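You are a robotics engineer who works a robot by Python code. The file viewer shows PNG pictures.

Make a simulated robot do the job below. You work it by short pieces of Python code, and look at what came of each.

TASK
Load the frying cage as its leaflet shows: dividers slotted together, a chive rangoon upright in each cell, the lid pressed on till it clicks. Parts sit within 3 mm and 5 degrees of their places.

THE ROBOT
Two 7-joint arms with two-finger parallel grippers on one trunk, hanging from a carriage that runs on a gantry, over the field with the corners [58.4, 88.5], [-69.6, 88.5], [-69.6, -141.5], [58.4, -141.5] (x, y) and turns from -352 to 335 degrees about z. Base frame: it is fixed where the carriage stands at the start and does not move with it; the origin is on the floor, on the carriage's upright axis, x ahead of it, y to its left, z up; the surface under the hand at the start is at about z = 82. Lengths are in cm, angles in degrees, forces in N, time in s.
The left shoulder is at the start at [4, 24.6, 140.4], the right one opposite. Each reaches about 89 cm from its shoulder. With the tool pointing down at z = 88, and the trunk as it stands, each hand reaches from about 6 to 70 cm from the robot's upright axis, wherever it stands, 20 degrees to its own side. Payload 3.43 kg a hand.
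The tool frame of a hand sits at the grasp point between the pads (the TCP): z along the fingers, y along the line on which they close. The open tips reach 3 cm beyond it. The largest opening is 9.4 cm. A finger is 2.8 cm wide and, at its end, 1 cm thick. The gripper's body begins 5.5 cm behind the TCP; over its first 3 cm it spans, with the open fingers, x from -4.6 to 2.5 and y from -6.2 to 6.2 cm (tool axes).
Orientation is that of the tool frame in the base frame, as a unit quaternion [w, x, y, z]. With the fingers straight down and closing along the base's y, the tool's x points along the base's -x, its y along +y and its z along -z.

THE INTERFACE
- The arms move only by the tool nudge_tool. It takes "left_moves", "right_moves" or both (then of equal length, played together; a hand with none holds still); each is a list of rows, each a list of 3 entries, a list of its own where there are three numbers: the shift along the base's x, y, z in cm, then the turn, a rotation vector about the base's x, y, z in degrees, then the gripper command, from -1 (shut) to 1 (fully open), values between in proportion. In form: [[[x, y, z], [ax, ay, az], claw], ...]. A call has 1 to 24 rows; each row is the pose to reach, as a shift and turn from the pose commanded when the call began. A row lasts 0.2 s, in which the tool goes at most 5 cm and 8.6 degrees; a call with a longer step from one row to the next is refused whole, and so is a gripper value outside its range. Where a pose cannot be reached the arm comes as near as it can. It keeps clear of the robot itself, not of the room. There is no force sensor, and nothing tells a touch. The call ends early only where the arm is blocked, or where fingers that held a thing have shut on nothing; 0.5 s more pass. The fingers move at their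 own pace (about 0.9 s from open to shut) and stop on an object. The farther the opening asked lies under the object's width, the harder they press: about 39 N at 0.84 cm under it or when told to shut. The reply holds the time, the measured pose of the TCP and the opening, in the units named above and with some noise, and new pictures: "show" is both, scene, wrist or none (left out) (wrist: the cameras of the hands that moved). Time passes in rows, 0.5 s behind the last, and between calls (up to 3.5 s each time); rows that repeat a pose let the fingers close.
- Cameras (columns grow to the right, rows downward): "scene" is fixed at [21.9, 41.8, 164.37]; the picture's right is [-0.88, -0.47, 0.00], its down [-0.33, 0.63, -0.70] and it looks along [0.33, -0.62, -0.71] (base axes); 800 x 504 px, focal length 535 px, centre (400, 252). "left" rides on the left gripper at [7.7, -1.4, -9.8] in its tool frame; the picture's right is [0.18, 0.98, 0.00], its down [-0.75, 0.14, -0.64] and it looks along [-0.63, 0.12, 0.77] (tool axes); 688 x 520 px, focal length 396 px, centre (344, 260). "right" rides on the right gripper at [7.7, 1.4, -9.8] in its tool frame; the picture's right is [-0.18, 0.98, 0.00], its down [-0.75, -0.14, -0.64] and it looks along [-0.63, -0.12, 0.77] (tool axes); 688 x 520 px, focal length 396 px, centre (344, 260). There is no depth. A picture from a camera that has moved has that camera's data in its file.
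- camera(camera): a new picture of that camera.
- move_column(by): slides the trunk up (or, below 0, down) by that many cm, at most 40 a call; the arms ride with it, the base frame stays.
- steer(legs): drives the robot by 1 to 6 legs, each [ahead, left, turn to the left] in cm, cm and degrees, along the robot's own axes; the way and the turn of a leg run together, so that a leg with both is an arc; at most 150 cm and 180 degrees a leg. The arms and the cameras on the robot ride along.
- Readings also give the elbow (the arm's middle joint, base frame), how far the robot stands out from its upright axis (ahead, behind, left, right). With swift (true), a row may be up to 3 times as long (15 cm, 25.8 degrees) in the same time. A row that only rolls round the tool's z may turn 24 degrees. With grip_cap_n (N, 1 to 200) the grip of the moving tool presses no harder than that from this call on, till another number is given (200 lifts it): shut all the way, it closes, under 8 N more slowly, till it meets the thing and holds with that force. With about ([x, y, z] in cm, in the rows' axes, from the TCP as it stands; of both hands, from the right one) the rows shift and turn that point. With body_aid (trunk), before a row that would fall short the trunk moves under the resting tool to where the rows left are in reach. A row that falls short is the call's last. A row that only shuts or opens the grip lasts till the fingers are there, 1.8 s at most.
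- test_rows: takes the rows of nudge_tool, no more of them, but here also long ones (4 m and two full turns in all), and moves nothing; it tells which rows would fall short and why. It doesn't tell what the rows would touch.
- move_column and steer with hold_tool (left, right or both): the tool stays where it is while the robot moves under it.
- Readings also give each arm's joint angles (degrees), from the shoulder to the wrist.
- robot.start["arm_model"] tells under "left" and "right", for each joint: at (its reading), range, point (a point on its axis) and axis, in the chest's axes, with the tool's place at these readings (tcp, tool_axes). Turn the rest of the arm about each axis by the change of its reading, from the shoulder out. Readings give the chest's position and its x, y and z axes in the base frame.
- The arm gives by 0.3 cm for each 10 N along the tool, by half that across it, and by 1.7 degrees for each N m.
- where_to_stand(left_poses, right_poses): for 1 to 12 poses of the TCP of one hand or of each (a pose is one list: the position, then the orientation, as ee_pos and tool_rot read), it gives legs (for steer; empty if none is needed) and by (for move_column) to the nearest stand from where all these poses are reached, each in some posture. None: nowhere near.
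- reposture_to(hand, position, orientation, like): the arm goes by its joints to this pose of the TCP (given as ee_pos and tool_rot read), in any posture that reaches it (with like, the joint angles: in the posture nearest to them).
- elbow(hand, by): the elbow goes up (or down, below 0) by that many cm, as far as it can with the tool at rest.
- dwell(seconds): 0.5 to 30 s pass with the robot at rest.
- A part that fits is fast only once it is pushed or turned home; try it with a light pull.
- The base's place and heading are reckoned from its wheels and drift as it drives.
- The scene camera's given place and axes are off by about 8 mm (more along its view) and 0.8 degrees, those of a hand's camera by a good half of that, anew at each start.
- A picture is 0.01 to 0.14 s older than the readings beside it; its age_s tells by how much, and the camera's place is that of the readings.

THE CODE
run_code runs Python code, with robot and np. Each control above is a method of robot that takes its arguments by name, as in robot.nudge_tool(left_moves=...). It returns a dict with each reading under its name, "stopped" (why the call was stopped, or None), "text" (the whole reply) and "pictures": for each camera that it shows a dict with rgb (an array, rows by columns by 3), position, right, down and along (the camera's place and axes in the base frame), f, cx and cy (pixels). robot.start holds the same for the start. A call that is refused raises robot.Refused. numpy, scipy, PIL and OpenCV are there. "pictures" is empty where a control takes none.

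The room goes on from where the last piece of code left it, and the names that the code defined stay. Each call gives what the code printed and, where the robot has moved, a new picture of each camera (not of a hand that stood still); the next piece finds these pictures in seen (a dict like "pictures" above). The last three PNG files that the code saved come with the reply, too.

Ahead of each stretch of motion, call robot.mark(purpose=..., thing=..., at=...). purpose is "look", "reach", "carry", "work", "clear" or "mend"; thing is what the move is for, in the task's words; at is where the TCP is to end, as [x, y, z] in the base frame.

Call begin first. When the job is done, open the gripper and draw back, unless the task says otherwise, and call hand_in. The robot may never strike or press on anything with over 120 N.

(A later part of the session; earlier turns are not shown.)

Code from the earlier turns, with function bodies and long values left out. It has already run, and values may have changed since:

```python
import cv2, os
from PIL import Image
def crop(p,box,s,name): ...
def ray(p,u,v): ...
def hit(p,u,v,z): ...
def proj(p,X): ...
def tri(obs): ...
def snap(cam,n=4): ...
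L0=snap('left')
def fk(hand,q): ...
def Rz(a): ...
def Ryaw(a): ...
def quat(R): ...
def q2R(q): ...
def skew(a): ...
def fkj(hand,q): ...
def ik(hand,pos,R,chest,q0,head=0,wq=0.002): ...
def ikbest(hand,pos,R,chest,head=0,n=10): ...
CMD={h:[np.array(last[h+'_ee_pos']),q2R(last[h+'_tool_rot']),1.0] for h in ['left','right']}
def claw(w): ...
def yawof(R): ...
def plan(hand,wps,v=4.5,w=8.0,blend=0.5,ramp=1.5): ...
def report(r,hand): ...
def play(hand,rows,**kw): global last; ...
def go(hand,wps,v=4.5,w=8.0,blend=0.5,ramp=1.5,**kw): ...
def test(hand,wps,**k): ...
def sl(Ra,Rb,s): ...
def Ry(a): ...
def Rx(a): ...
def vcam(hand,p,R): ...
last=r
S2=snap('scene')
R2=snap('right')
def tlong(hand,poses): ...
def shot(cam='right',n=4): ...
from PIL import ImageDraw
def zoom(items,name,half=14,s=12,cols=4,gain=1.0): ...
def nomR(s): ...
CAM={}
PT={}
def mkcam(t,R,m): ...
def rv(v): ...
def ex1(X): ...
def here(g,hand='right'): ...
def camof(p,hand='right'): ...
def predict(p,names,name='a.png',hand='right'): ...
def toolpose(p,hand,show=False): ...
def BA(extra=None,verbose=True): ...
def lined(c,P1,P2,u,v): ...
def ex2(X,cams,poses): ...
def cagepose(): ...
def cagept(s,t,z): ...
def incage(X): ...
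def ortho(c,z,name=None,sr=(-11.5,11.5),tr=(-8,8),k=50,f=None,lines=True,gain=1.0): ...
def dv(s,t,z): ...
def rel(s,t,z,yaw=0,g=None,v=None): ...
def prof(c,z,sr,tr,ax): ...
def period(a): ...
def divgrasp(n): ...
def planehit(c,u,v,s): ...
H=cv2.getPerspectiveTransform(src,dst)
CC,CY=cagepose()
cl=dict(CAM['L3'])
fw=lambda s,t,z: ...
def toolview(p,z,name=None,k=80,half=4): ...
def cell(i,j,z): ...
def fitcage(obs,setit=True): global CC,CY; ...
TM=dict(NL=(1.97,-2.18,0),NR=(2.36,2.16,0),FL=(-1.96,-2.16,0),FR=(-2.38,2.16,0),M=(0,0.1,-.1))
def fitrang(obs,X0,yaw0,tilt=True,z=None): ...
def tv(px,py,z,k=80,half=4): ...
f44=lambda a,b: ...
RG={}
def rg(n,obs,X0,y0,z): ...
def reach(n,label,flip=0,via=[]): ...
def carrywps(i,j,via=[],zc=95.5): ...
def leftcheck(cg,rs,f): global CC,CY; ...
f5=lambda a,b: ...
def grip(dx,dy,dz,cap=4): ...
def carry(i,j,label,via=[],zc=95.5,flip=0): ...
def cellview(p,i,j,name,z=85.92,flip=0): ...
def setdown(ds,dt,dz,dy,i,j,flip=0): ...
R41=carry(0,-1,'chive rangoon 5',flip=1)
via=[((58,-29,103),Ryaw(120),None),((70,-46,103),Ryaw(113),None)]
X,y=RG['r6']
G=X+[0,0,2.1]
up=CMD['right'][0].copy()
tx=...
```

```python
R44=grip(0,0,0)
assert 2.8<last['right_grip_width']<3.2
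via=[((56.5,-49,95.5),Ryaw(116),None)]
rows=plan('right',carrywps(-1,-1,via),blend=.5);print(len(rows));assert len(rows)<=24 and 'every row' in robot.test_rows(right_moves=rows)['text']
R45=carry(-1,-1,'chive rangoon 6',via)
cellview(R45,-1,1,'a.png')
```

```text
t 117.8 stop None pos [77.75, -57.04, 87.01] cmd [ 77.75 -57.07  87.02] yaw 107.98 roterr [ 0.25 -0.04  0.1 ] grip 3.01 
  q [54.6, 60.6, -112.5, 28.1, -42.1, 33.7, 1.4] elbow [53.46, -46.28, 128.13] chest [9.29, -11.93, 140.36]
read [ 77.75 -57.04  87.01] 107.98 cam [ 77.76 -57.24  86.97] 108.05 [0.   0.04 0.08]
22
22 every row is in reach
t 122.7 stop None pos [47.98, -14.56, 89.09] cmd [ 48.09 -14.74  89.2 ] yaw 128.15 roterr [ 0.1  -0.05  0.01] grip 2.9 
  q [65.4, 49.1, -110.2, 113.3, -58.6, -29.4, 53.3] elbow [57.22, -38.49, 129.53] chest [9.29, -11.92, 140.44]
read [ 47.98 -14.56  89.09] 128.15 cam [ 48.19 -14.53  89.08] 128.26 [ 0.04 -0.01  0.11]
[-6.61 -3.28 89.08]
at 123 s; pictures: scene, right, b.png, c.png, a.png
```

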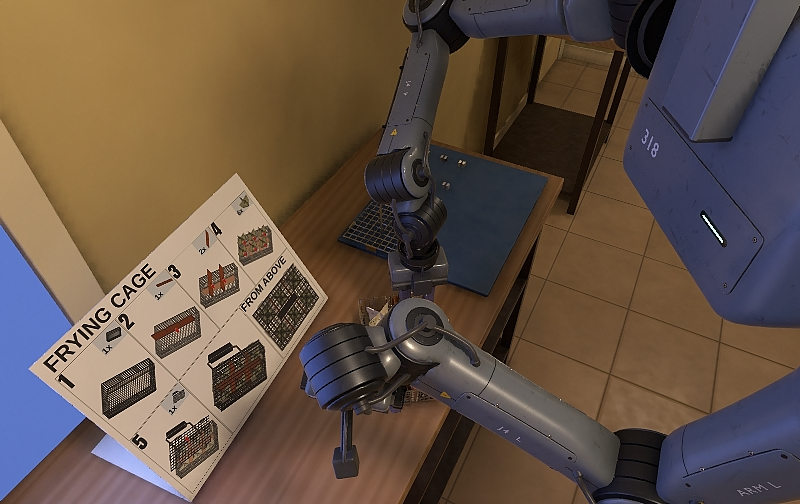

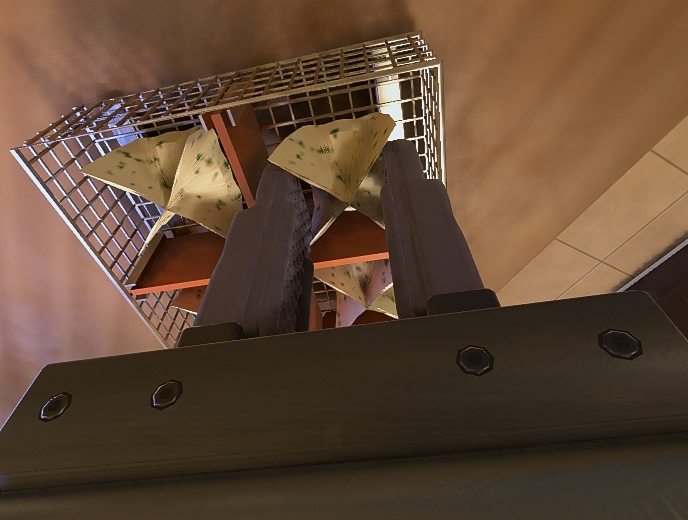

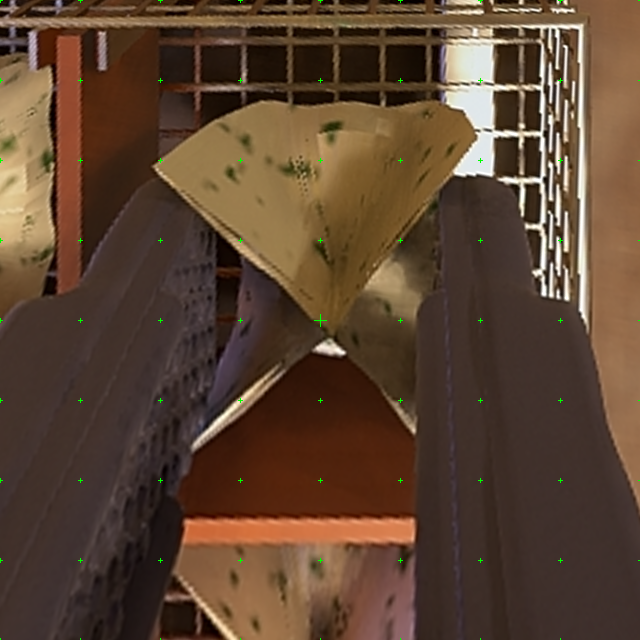

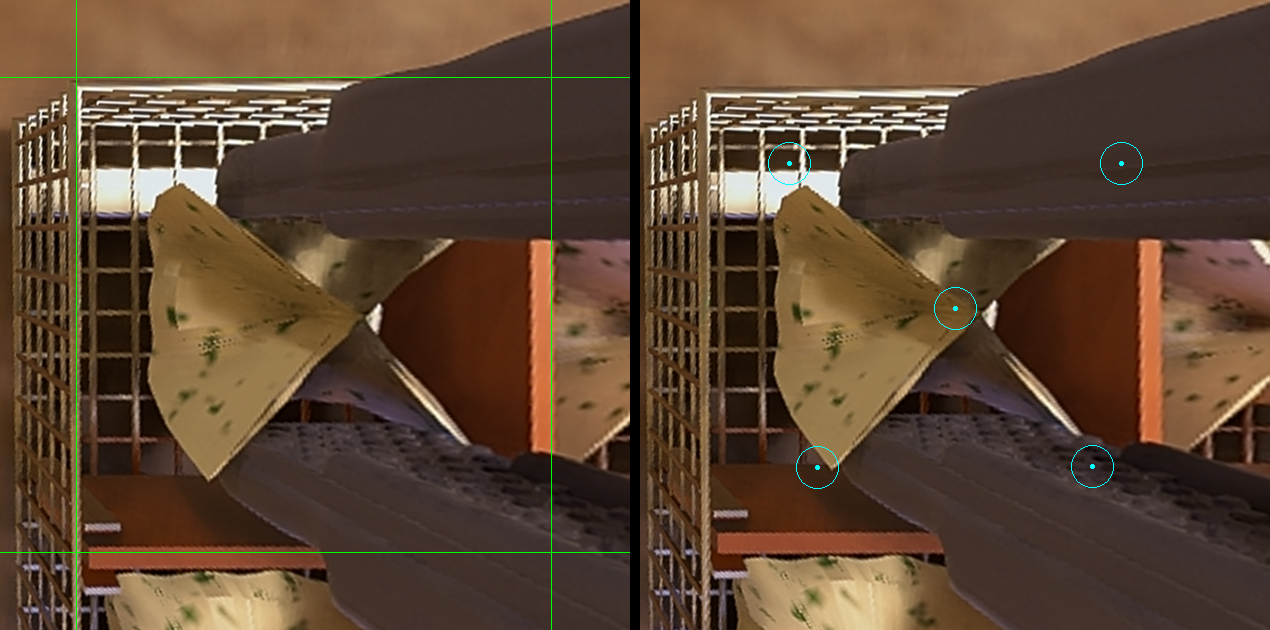

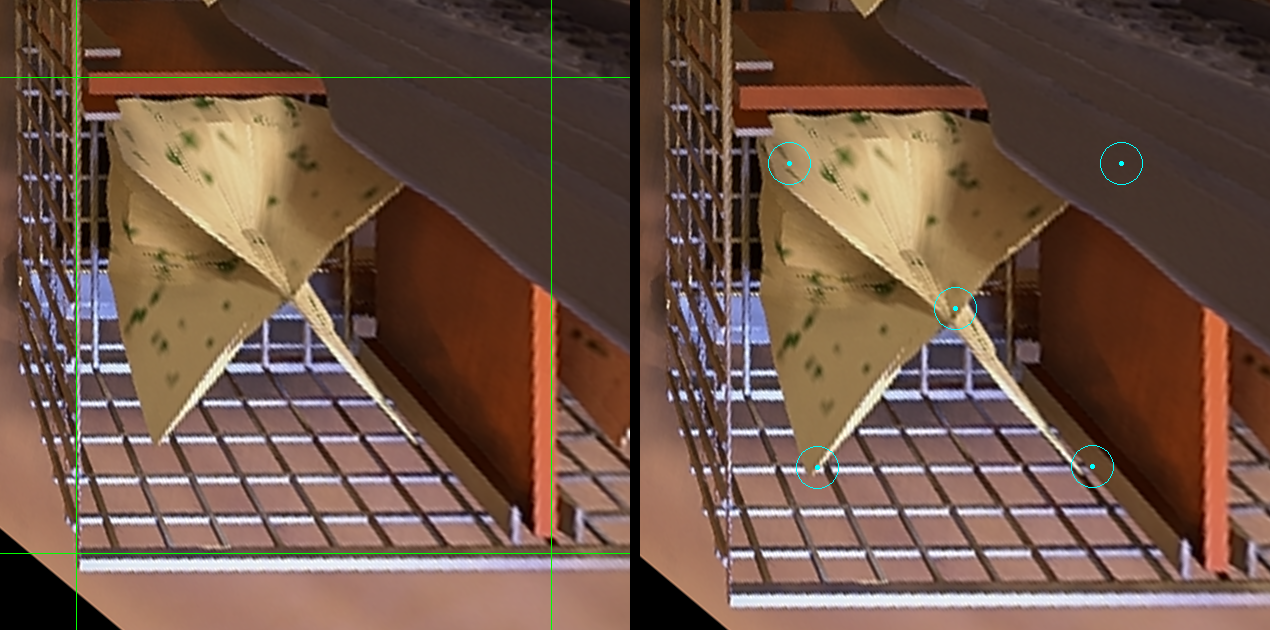

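```python
R46=setdown(-.24,-.1,-1.1,0,-1,-1)
l1,l2,l3=PT['lid1'],PT['lid2'],PT['lid3'];LC=(l2+l3)/2;d=l3-l1;LY=np.degrees(np.arctan2(d[1],d[0]));print(LC,LY,np.linalg.norm(d),np.linalg.norm(l1-l2),np.degrees(np.arctan2(*(l1-l2)[1::-1])))
def lidpt(s,t,z):
    a=np.radians(LY);return np.array([LC[0]+s*np.cos(a)+t*np.sin(a),LC[1]+s*np.sin(a)-t*np.cos(a),z])
crop(R2,(130,0,400,150),5,'b.png')
f=lambda s,t,z: lidpt(s,0,90-t)
im=ortho(S2,0,None,(-12,12),(-9,8),50,f,False,1.6);d=ImageDraw.Draw(im)
for z in range(83,99): d.line([(0,(99-z)*50),(20,(99-z)*50)],fill='yellow');d.text((22,(99-z)*50-5),str(z),fill='yellow')
im.save('c.png')
```

```text
t 124.1 stop None pos [48.02, -14.91, 88.0] cmd [ 48.16 -14.99  88.1 ] yaw 128.15 roterr [-0.   -0.    0.01] grip 3.89 
  q [64.2, 49.1, -110.6, 111.8, -56.8, -29.7, 51.4] elbow [56.72, -38.55, 128.9] chest [9.29, -11.92, 140.44]
read [ 48.02 -14.91  88.  ] 128.15 cam [ 48.01 -14.93  88.02] 128.25 [ 0.08 -0.01  0.1 ]
[-6.86 -3.56 88.01]
[ 64.69 -37.17  83.96] 90.74209081975918 20.680449128088746 13.915384559801266 0.7203560743776211
at 124 s; pictures: scene, right, a.png, b.png, c.png
```

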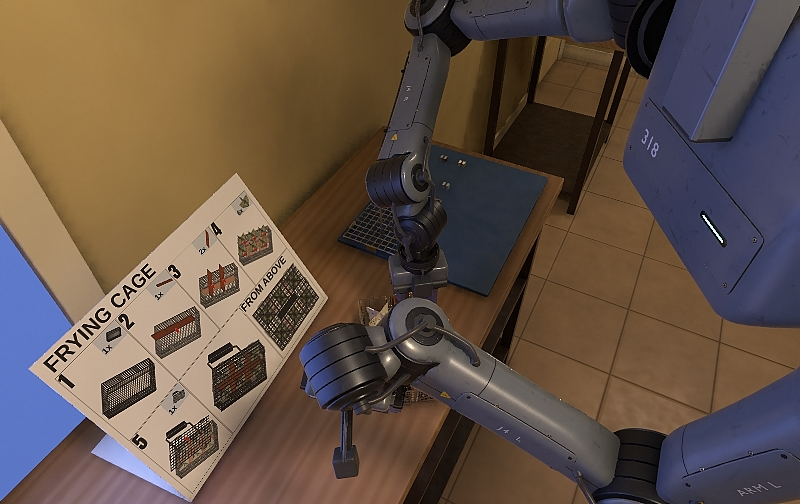

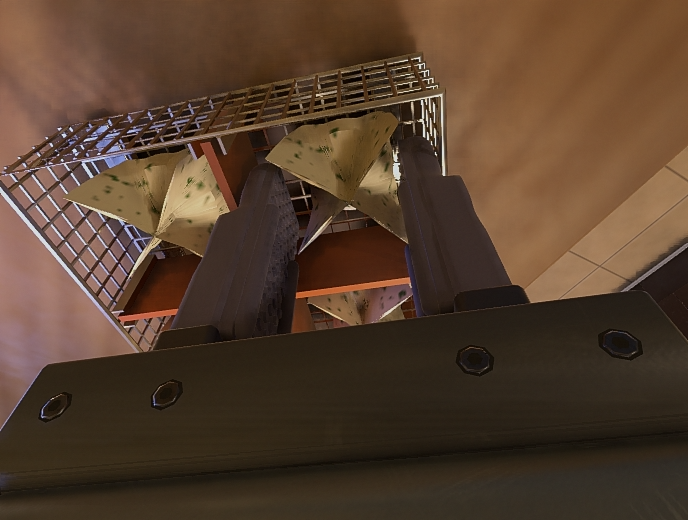

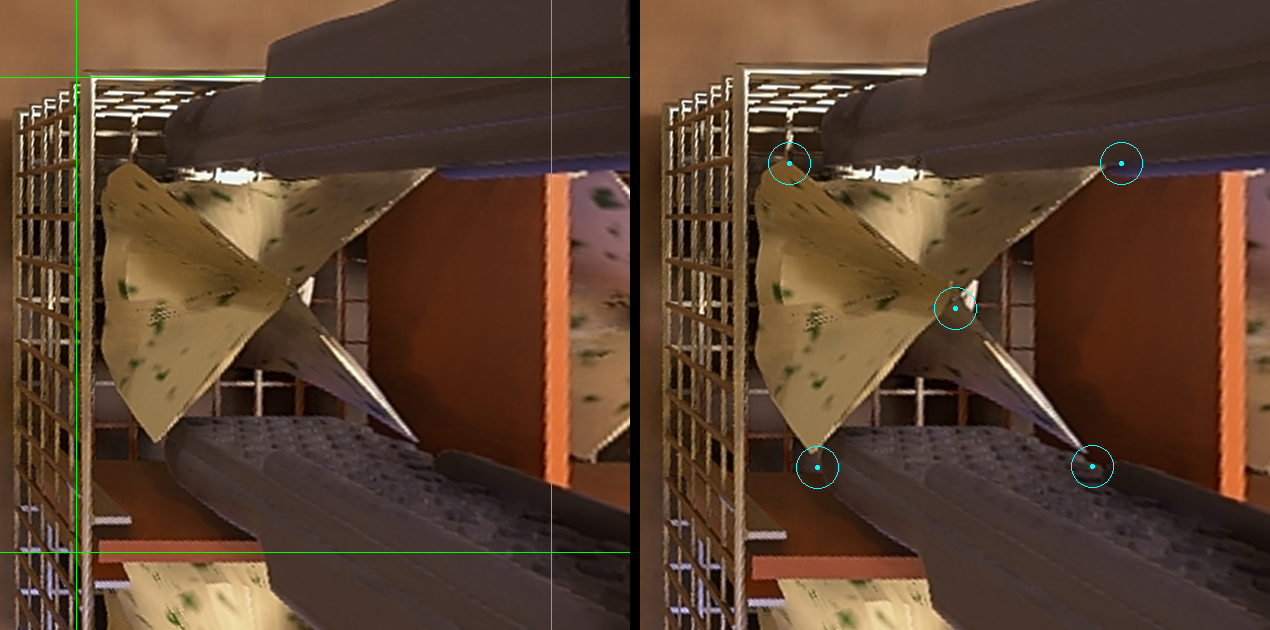

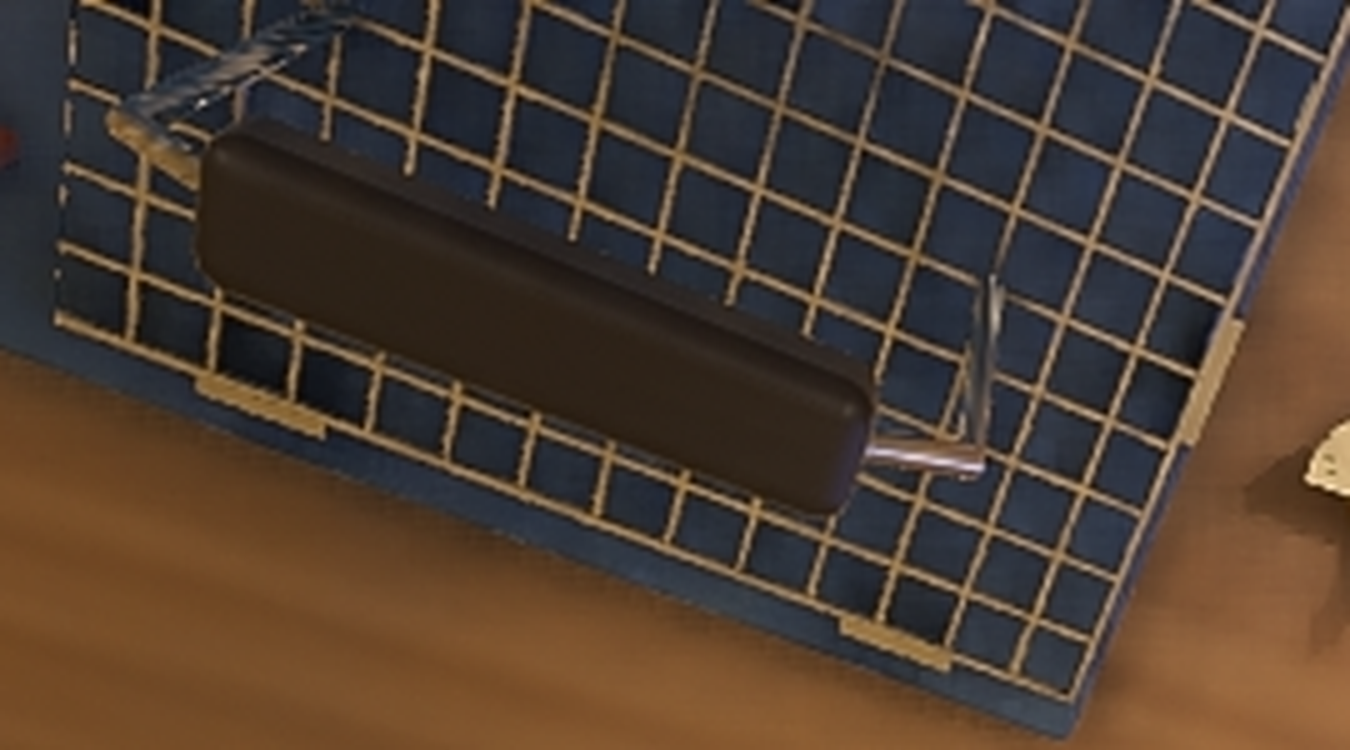

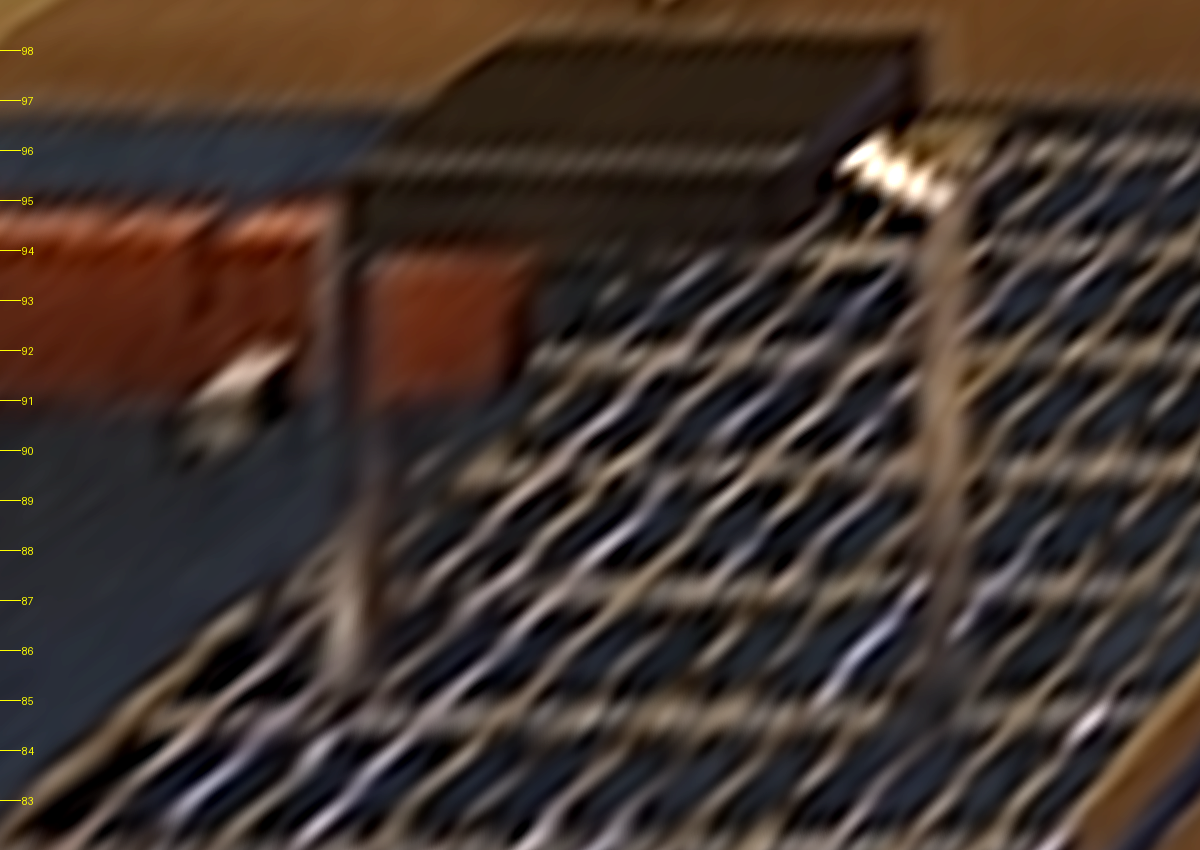

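```python
robot.mark(purpose='mend',thing='chive rangoon 6',at=cell(-1,-1,88).tolist())
d1=dv(.08,.07,.05).tolist();d2=dv(.15,.14,0).tolist();Z=[0,0,0]
r=play('right',[[Z,Z,-1],[d1,Z,-1],[d2,Z,-1],[d2,Z,claw(3.9)]])
R47=shot();print(incage(toolpose(R47,'right',True)[0]));cellview(R47,-1,-1,'a.png')
def planeL(c,u,v,t=0):
    o,d=ray(c,u,v);n=lidpt(0,1,0)-lidpt(0,0,0);X=o+d*((lidpt(0,t,0)-o)@n)/(d@n);return X
c=CAM['R2'];f5b=lambda a,b:(130+a/5,b/5)
for z in (95.5,96,96.5,97):
    a=hit(c,*f5b(205,200),z);b=hit(c,*f5b(845,462),z);print(z,a,b,np.linalg.norm(a-b),(a+b)/2)
print('post tops',planeL(c,*f5b(115,120)),planeL(c,*f5b(980,465)))
```

```text
t 126.1 stop None pos [48.29, -14.76, 87.97] cmd [ 48.18 -14.78  88.1 ] yaw 128.15 roterr [-0.   -0.    0.01] grip 3.94 
  q [64.3, 49.0, -110.4, 111.4, -56.9, -29.4, 51.3] elbow [56.96, -38.45, 128.91] chest [9.29, -11.92, 140.44]
read [ 48.29 -14.76  87.97] 128.15 cam [ 48.35 -14.78  87.93] 128.30 [0.12 0.07 0.15]
[-6.93 -3.23 87.95]
95.5 [ 64.91 -41.74  95.5 ] [ 64.91 -32.91  95.5 ] 8.835769190808746 [ 64.91 -37.32  95.5 ]
96 [ 64.75 -41.6   96.  ] [ 64.75 -32.91  96.  ] 8.685029384480057 [ 64.75 -37.26  96.  ]
96.5 [ 64.58 -41.46  96.5 ] [ 64.59 -32.92  96.5 ] 8.534289578151377 [ 64.58 -37.19  96.5 ]
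97 [ 64.42 -41.31  97.  ] [ 64.42 -32.93  97.  ] 8.383549771822688 [ 64.42 -37.12  97.  ]
post tops [ 64.77 -43.32  94.28] [ 64.61 -31.01  94.21]
at 126 s; pictures: scene, a.png
```

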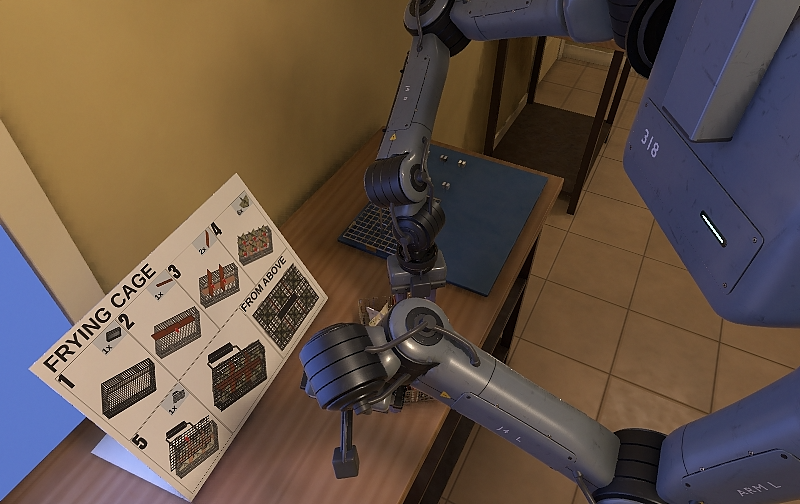

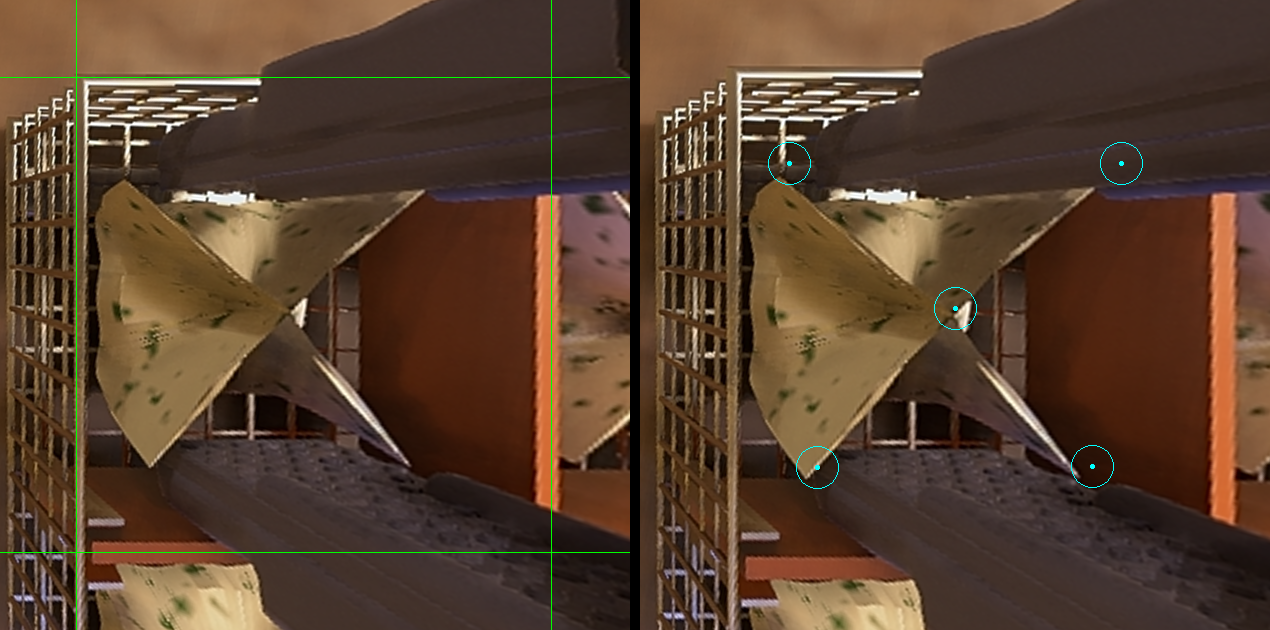

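```python
d1=dv(.1,-.06,.05).tolist();d2=dv(.18,-.12,.03).tolist()
r=play('right',[[Z,Z,-1],[d1,Z,-1],[d2,Z,-1]])
R48=shot();print(incage(toolpose(R48,'right',True)[0]));cellview(R48,-1,-1,'a.png')
```

```text
t 128.4 stop None pos [48.09, -14.57, 88.0] cmd [ 47.98 -14.71  88.13] yaw 128.15 roterr [-0.   -0.    0.01] grip 2.85 
  q [64.1, 48.5, -110.3, 111.6, -57.2, -29.7, 51.9] elbow [56.71, -38.27, 128.8] chest [9.29, -11.93, 140.44]
read [ 48.09 -14.57  88.  ] 128.15 cam [ 48.   -14.54  88.05] 128.22 [0.04 0.03 0.07]
[-6.59 -3.31 88.03]
at 128 s; pictures: scene, right, a.png
```

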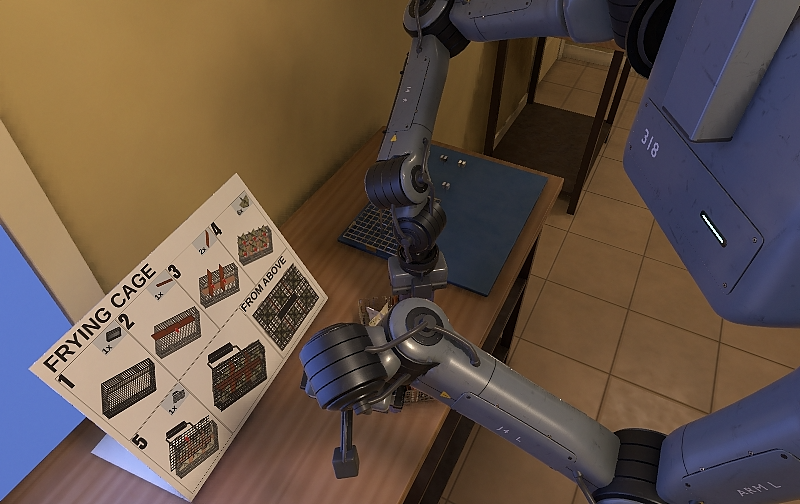

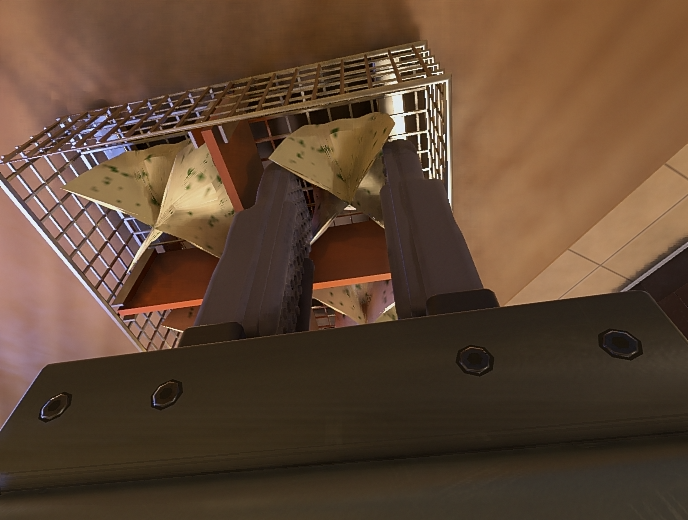

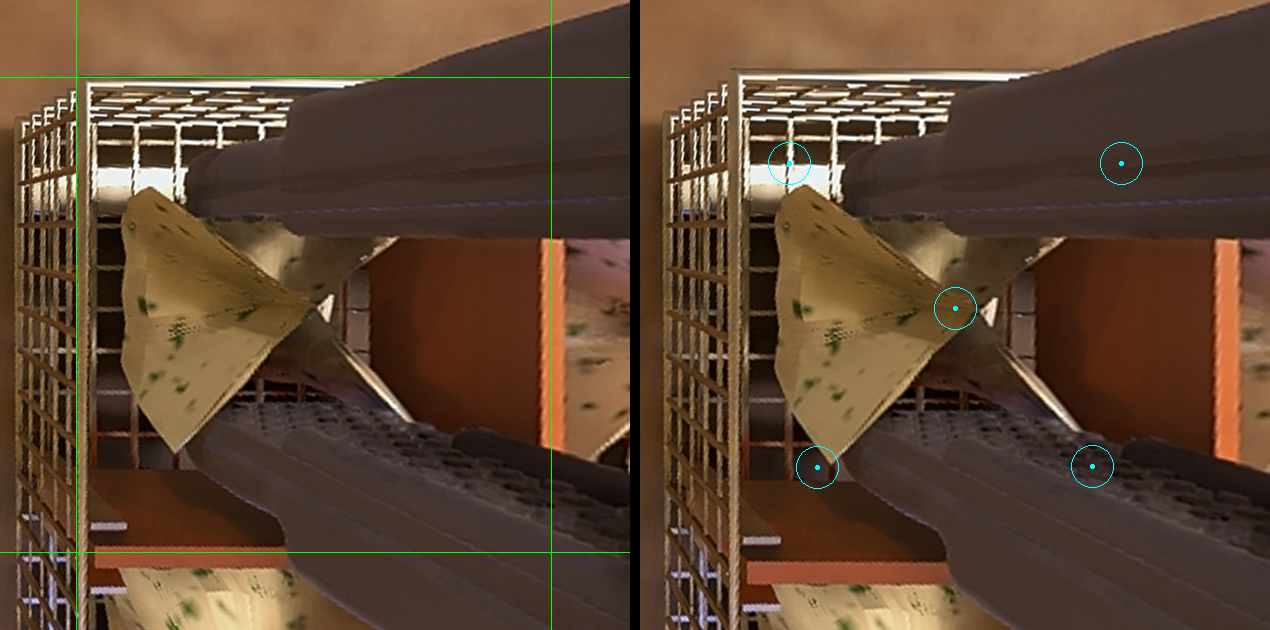

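```python
robot.mark(purpose='clear',thing='chive rangoon 6',at=cell(-1,-1,93).tolist())
r=play('right',[[Z,Z,claw(3.9)]])
R49=shot();print(incage(toolpose(R49,'right',True)[0]));cellview(R49,-1,-1,'a.png');cellview(R49,0,-1,'b.png',flip=1)
k=60
im=cv2.warpPerspective(L0['rgb'],H,(int(22.7*k),int(15.9*k)),flags=cv2.INTER_CUBIC).astype(float)
ps=[im[int((7.95+t-3)*k):int((7.95+t-3)*k)+360,int((11.35+s-3)*k):int((11.35+s-3)*k)+360] for s in (-6.75,0,6.75) for t in (-3.38,3.38)]
a=np.mean(np.sort(ps,0)[2:],0);a=(255*np.clip(a/np.percentile(a,70),0,1)**.8).astype(np.uint8)
im=Image.fromarray(a).resize((720,720),Image.BICUBIC);d=ImageDraw.Draw(im)
for q in TM.values():
    x=360+q[0]*120;y=360-q[1]*120;d.ellipse([x-4,y-4,x+4,y+4],fill=(0,255,255))
im.save('c.png')
```

```text
t 129.4 stop None pos [48.09, -14.57, 88.0] cmd [ 47.98 -14.71  88.13] yaw 128.15 roterr [-0.   -0.    0.01] grip 3.88 
  q [64.1, 48.5, -110.3, 111.6, -57.2, -29.7, 51.9] elbow [56.71, -38.27, 128.8] chest [9.29, -11.92, 140.44]
read [ 48.09 -14.57  88.  ] 128.15 cam [ 48.   -14.54  88.05] 128.22 [0.04 0.03 0.07]
[-6.59 -3.31 88.03]
at 129 s; pictures: scene, right, a.png, b.png, c.png
```

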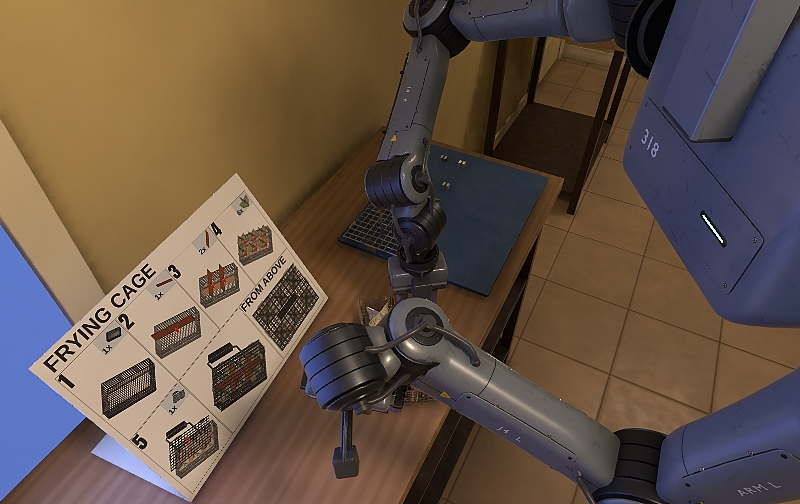

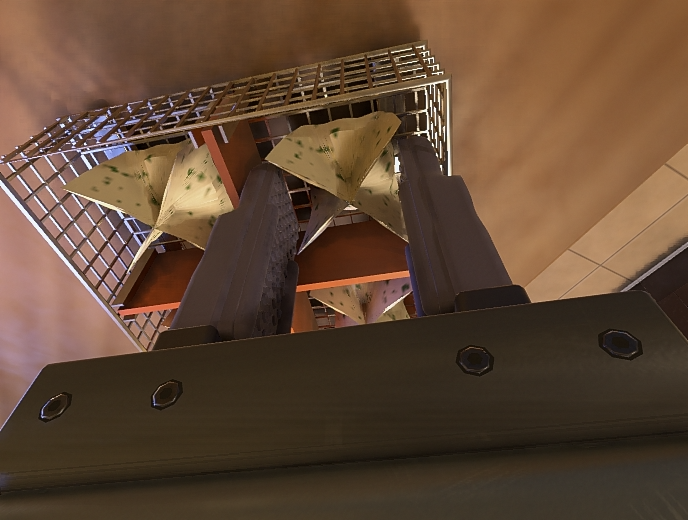

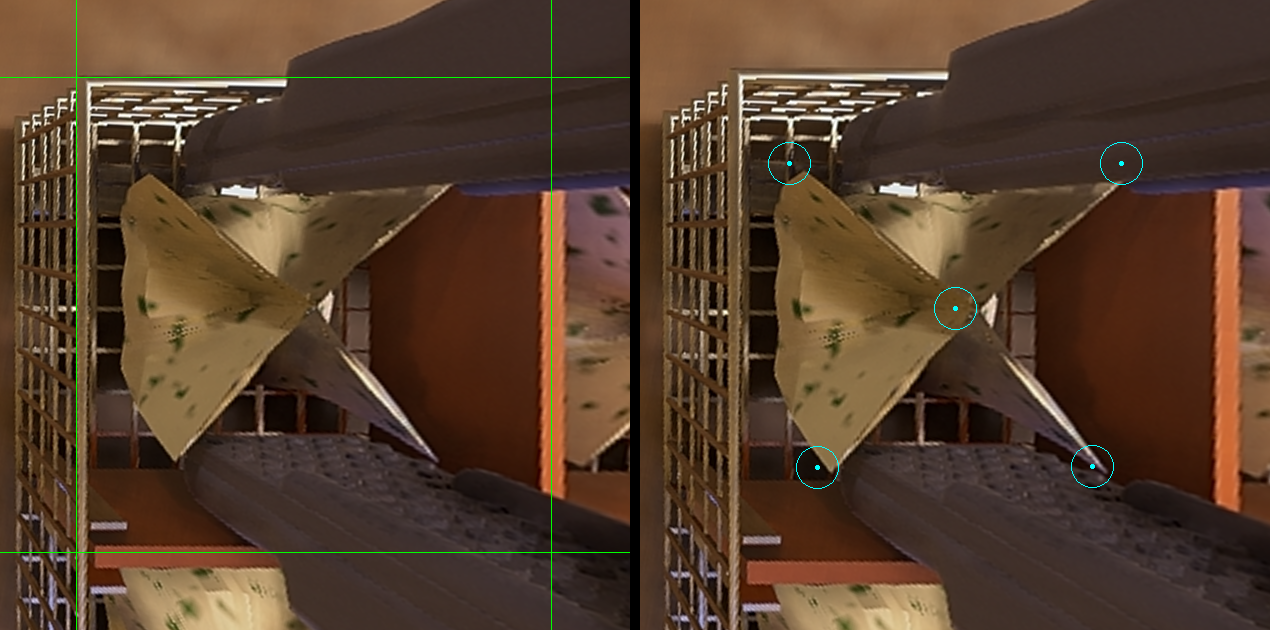

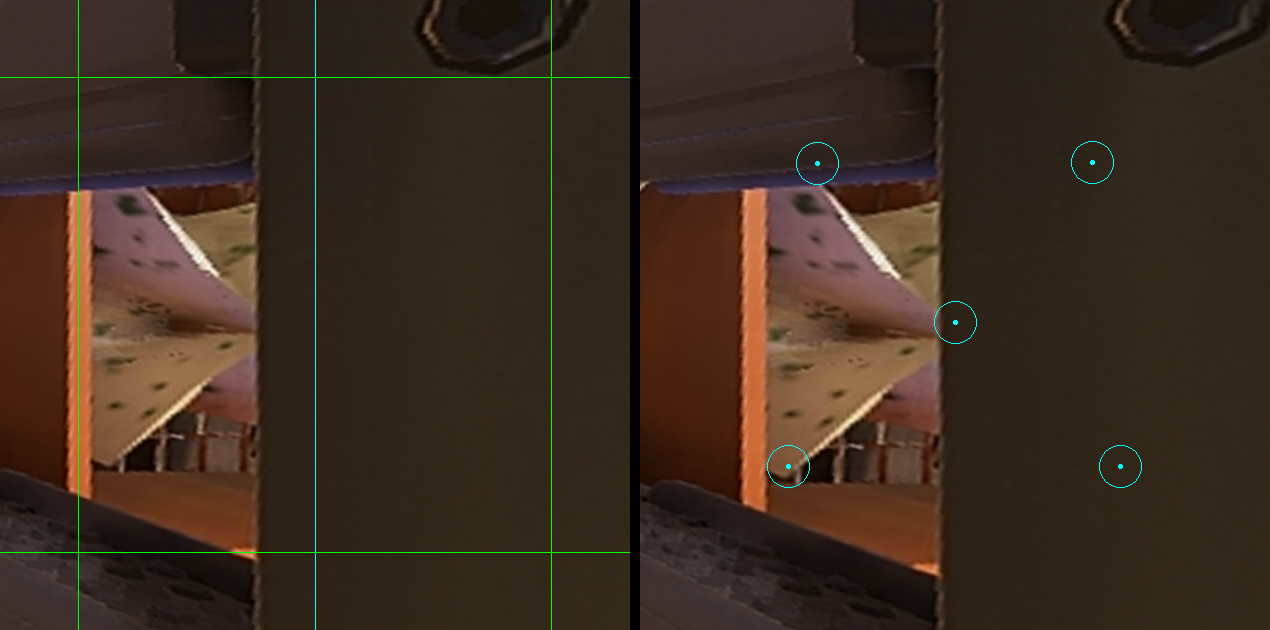

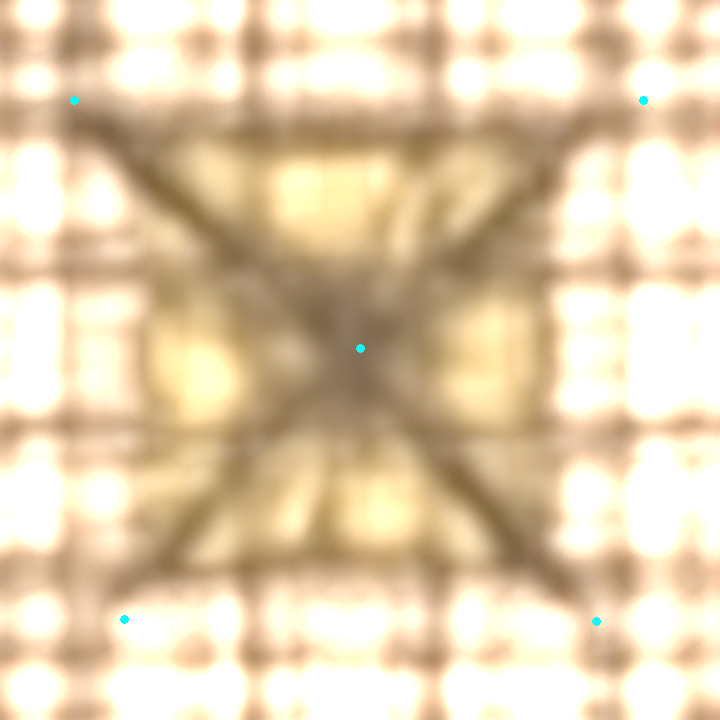

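```python
GL=lidpt(0,0,96.95)
robot.mark(purpose='reach',thing='lid',at=GL.tolist())
wps=[rel(0,0,5,v=2.5),(GL+[-3,3,5.5],Ryaw(LY+4),claw(4.6)),(GL+[0,0,4],Ryaw(LY),None,3),(GL,None,None,1.8)]
test('right',wps,blend=.5)
r=go('right',wps,blend=.5,grip_cap_n=200)
R50=shot();toolpose(R50,'right',True);L24=shot('left');crop(L24,(130,60,400,290),5,'b.png')
im=ortho(camof(R50),83.96,None,f=lidpt,lines=False);d=ImageDraw.Draw(im);d.rectangle([(11.5-10.34)*50,(8-6.96)*50,(11.5+10.34)*50,(8+6.96)*50],outline=(0,255,0));im.save('a.png')
toolview(R50,0.7,'c.png',k=60,half=6)
```

```text
13 every row is in reach
t 132.3 stop None pos [64.76, -37.06, 96.93] cmd [ 64.69 -37.17  96.95] yaw 90.49 roterr [-0.    0.16 -0.26] grip 4.42 
  q [71.2, 85.2, -101.7, 103.5, -60.6, -8.2, 48.5] elbow [48.42, -55.63, 138.14] chest [9.28, -11.92, 140.4]
read [ 64.76 -37.06  96.93] 90.49 cam [ 64.69 -36.94  96.85] 90.65 [-0.02 -0.07  0.16]
at 132 s; pictures: scene, right, b.png, a.png, c.png
```

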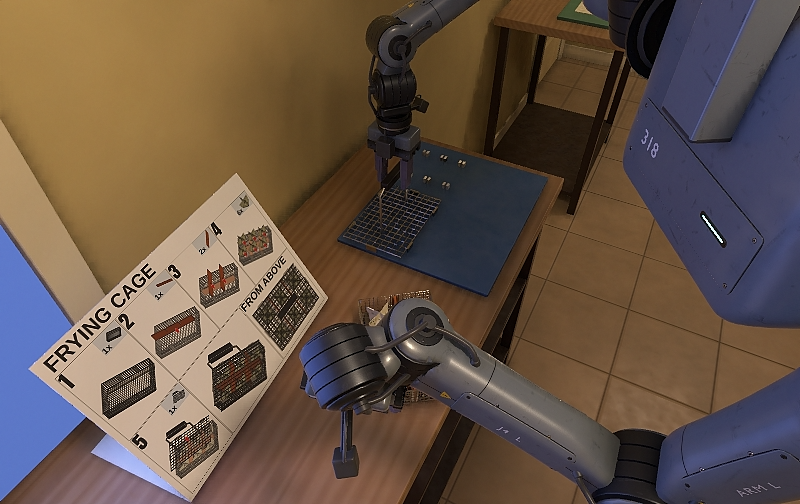

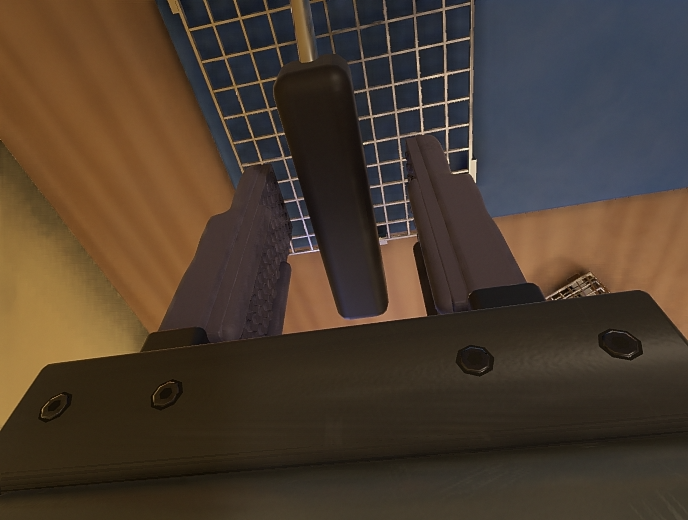

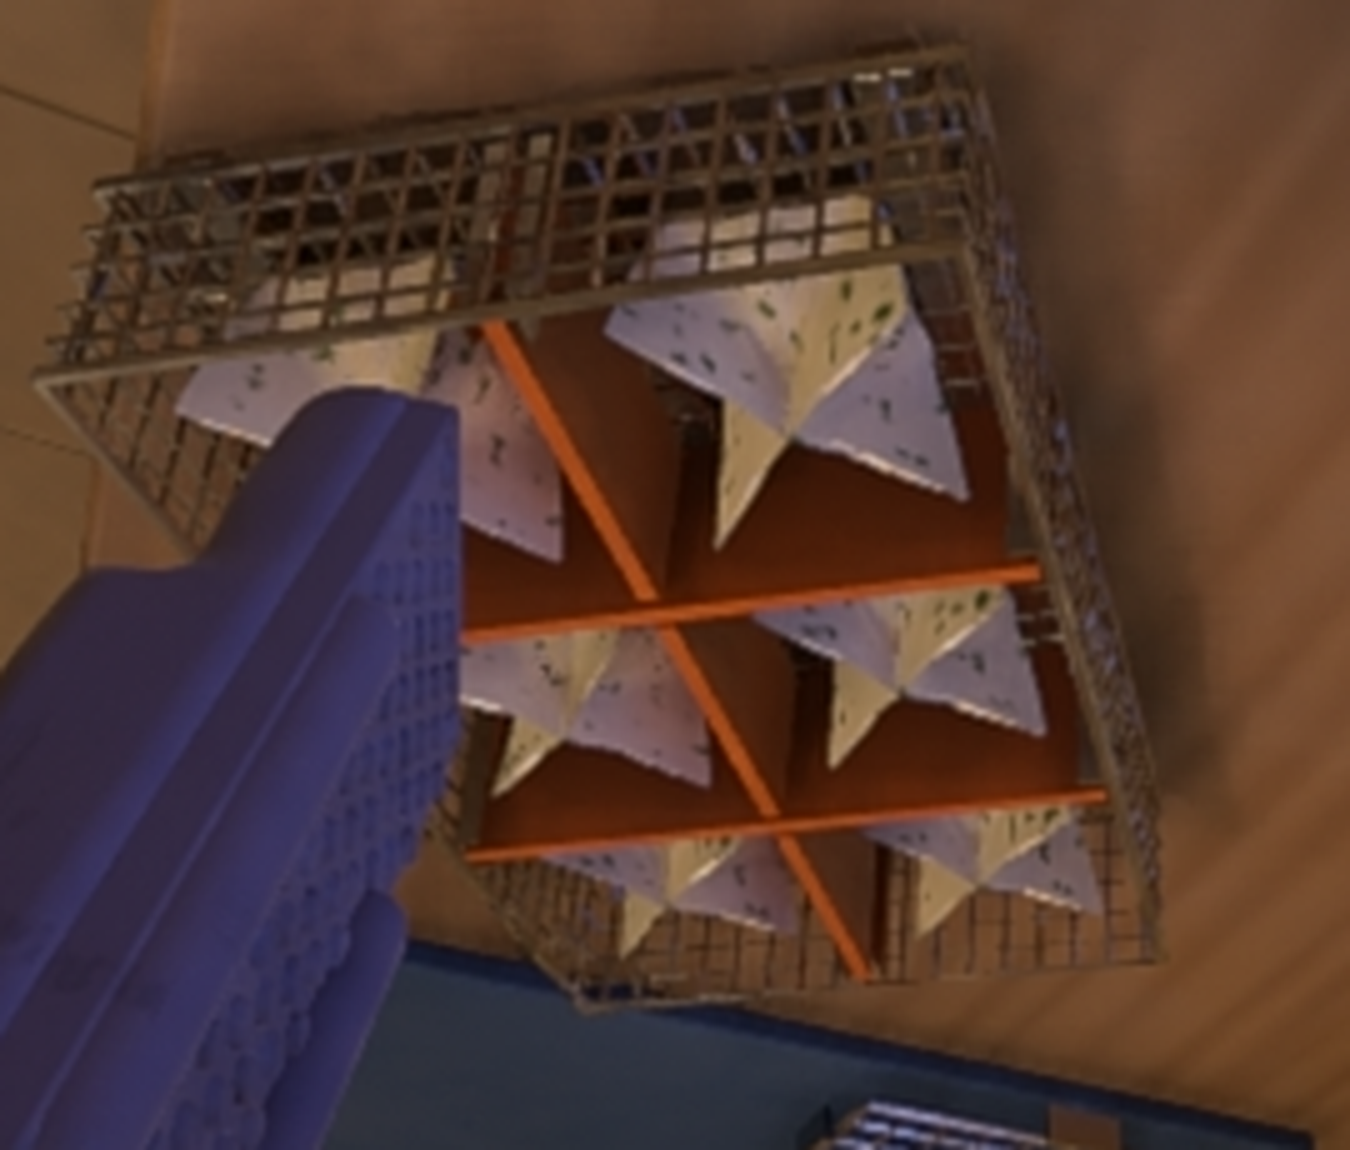

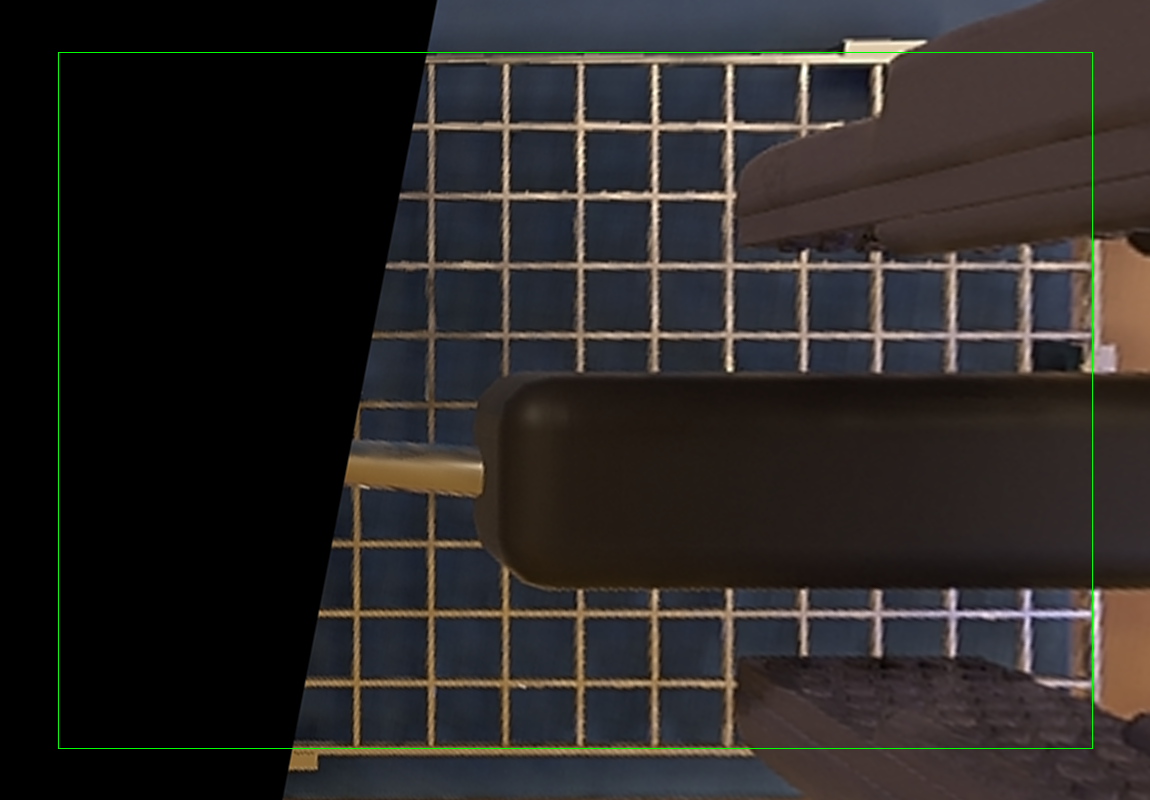

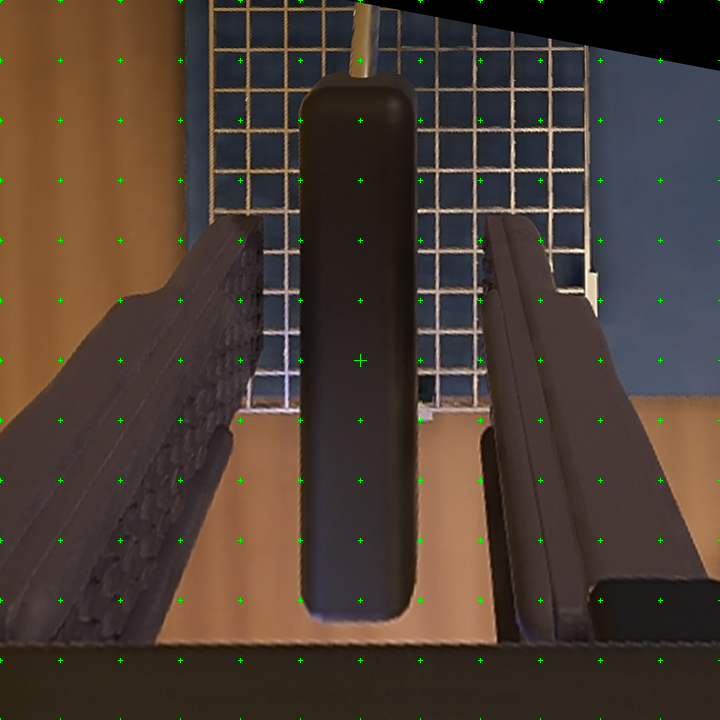

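```python
def leftcheck(cg,rs,f,z=85.93):
    global CC,CY
    sv=(CC.copy(),CY);fitcage([(cl,n,*f(*p)) for n,p in cg.items()])
    for (i,j,flip),o in rs.items():
        x=fitrang([(cl,n,*f(*p)) for n,p in o.items()],cell(i,j,z),CY+flip,False,z)
        print('  cell',i,j,'err',incage(x[:3])[:2]-[6.76*i,3.39*j],'yaw %.1f'%x[5])
    CC,CY=sv
leftcheck(dict(C=(35,380),B=(960,246),A=(1161,960),D=(584,1008),X2=(659,614),X1=(777,825)),{(1,1,0):dict(FR=(605,333),NL=(969,501),NR=(717,551),M=(792,433)),(-1,1,0):dict(NL=(1103,914),NR=(919,940),M=(981,883)),(0,1,0):dict(NL=(1047,737),NR=(832,772),M=(900,692)),(0,-1,180):dict(FR=(711,788),FL=(494,798),M=(566,736)),(-1,-1,0):dict(NL=(793,934),NR=(622,960),M=(670,903)),(1,-1,180):dict(NL=(174,414),FR=(563,563))},f5)
r=play('right',[[Z,Z,-1]]);R51=shot();toolpose(R51,'right',True)
assert 1.4<last['right_grip_width']<2.4
HL=cagept(0.05,0,101.45);up=CMD['right'][0]+[0,0,6]
wps=[(up,None,None,2.2),(HL+[0,0,1.5],Ryaw(CY),None,4),(HL,None,None,1.2)]
tx=robot.test_rows(right_moves=plan('right',wps,blend=.5))['text'];print(tx);assert 'every row' in tx
robot.mark(purpose='carry',thing='lid',at=cagept(0,0,99.8).tolist())
r=go('right',wps,blend=.5)
R52=shot();L25=shot('left');t,R=toolpose(R52,'right',True);print(incage(t))
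crop(L25,(110,50,410,330),4.5,'a.png');ortho(camof(R52),86.5,'b.png');ortho(camof(R52),t[2]-12.93,'c.png')
```

```text
cage [ 46.58  -7.27 127.94] res [ 0.2 -0.2 -0.   0.5  0.2  0.3  0.2  0.4 -0.6 -0.6  0.  -0.6]
rangoon [45.23  0.08 85.93] rot [-0.   -0.    0.55] res [ 0.1  0.2 -0.2 -0.4 -0.  -0.7  0.2  0.6 -0.  -0.   0. ]
  cell 1 1 err [-0.13  0.07] yaw 0.5
rangoon [ 53.59 -10.65  85.93] rot [ 0.   -0.    1.72] res [ 0.2 -0.2 -0.2  0.2  0.1  0.   0.  -0.  -0. ]
  cell -1 1 err [-0.21  0.06] yaw 1.7
rangoon [49.35 -5.2  85.93] rot [-0.   -0.    1.26] res [-0.2 -0.3 -0.   0.   0.3  0.2 -0.  -0.   0. ]
  cell 0 1 err [-0.07  0.07] yaw 1.3
rangoon [44.13 -9.5  85.93] rot [-0.    0.   -0.85] res [-0.   0.3  0.2 -0.1 -0.2 -0.2 -0.   0.   0. ]
  cell 0 -1 err [-0.25  0.09] yaw -0.8
rangoon [ 47.97 -14.64  85.93] rot [-0.   -0.    0.89] res [ 0.8 -0.  -0.3 -0.1 -0.5  0.2 -0.  -0.  -0. ]
  cell -1 -1 err [ 0.1  -0.04] yaw 0.9
rangoon [39.69 -4.18 85.93] rot [-0.   -0.    0.96] res [ 0.  0. -0. -0. -0. -0.  0.]
  cell 1 -1 err [-0.09 -0.14] yaw 1.0
t 133.3 stop None pos [64.8, -37.13, 96.83] cmd [ 64.69 -37.17  96.95] yaw 90.49 roterr [-0.08  0.08 -0.26] grip 2.34 
  q [71.2, 85.2, -101.7, 103.4, -60.6, -8.2, 48.5] elbow [48.47, -55.86, 137.67] chest [9.28, -11.93, 140.4]
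read [ 64.8  -37.13  96.83] 90.49 cam [ 64.75 -36.94  96.86] 90.63 [ 0.06 -0.02  0.14]
every row is in reach
t 136.7 stop None pos [46.61, -7.0, 101.45] cmd [ 46.55  -7.29 101.45] yaw 127.79 roterr [-0.   -0.   -0.35] grip 2.34 
  q [87.4, 37.4, -112.6, 123.5, -70.6, -14.9, 78.9] elbow [60.13, -30.37, 138.03] chest [9.28, -11.92, 140.38]
read [ 46.61  -7.   101.45] 127.79 cam [ 46.55  -7.15 101.26] 127.93 [ 0.06 -0.04  0.14]
[  0.2    0.15 101.36]
at 137 s; pictures: scene, right, a.png, b.png, c.png
```

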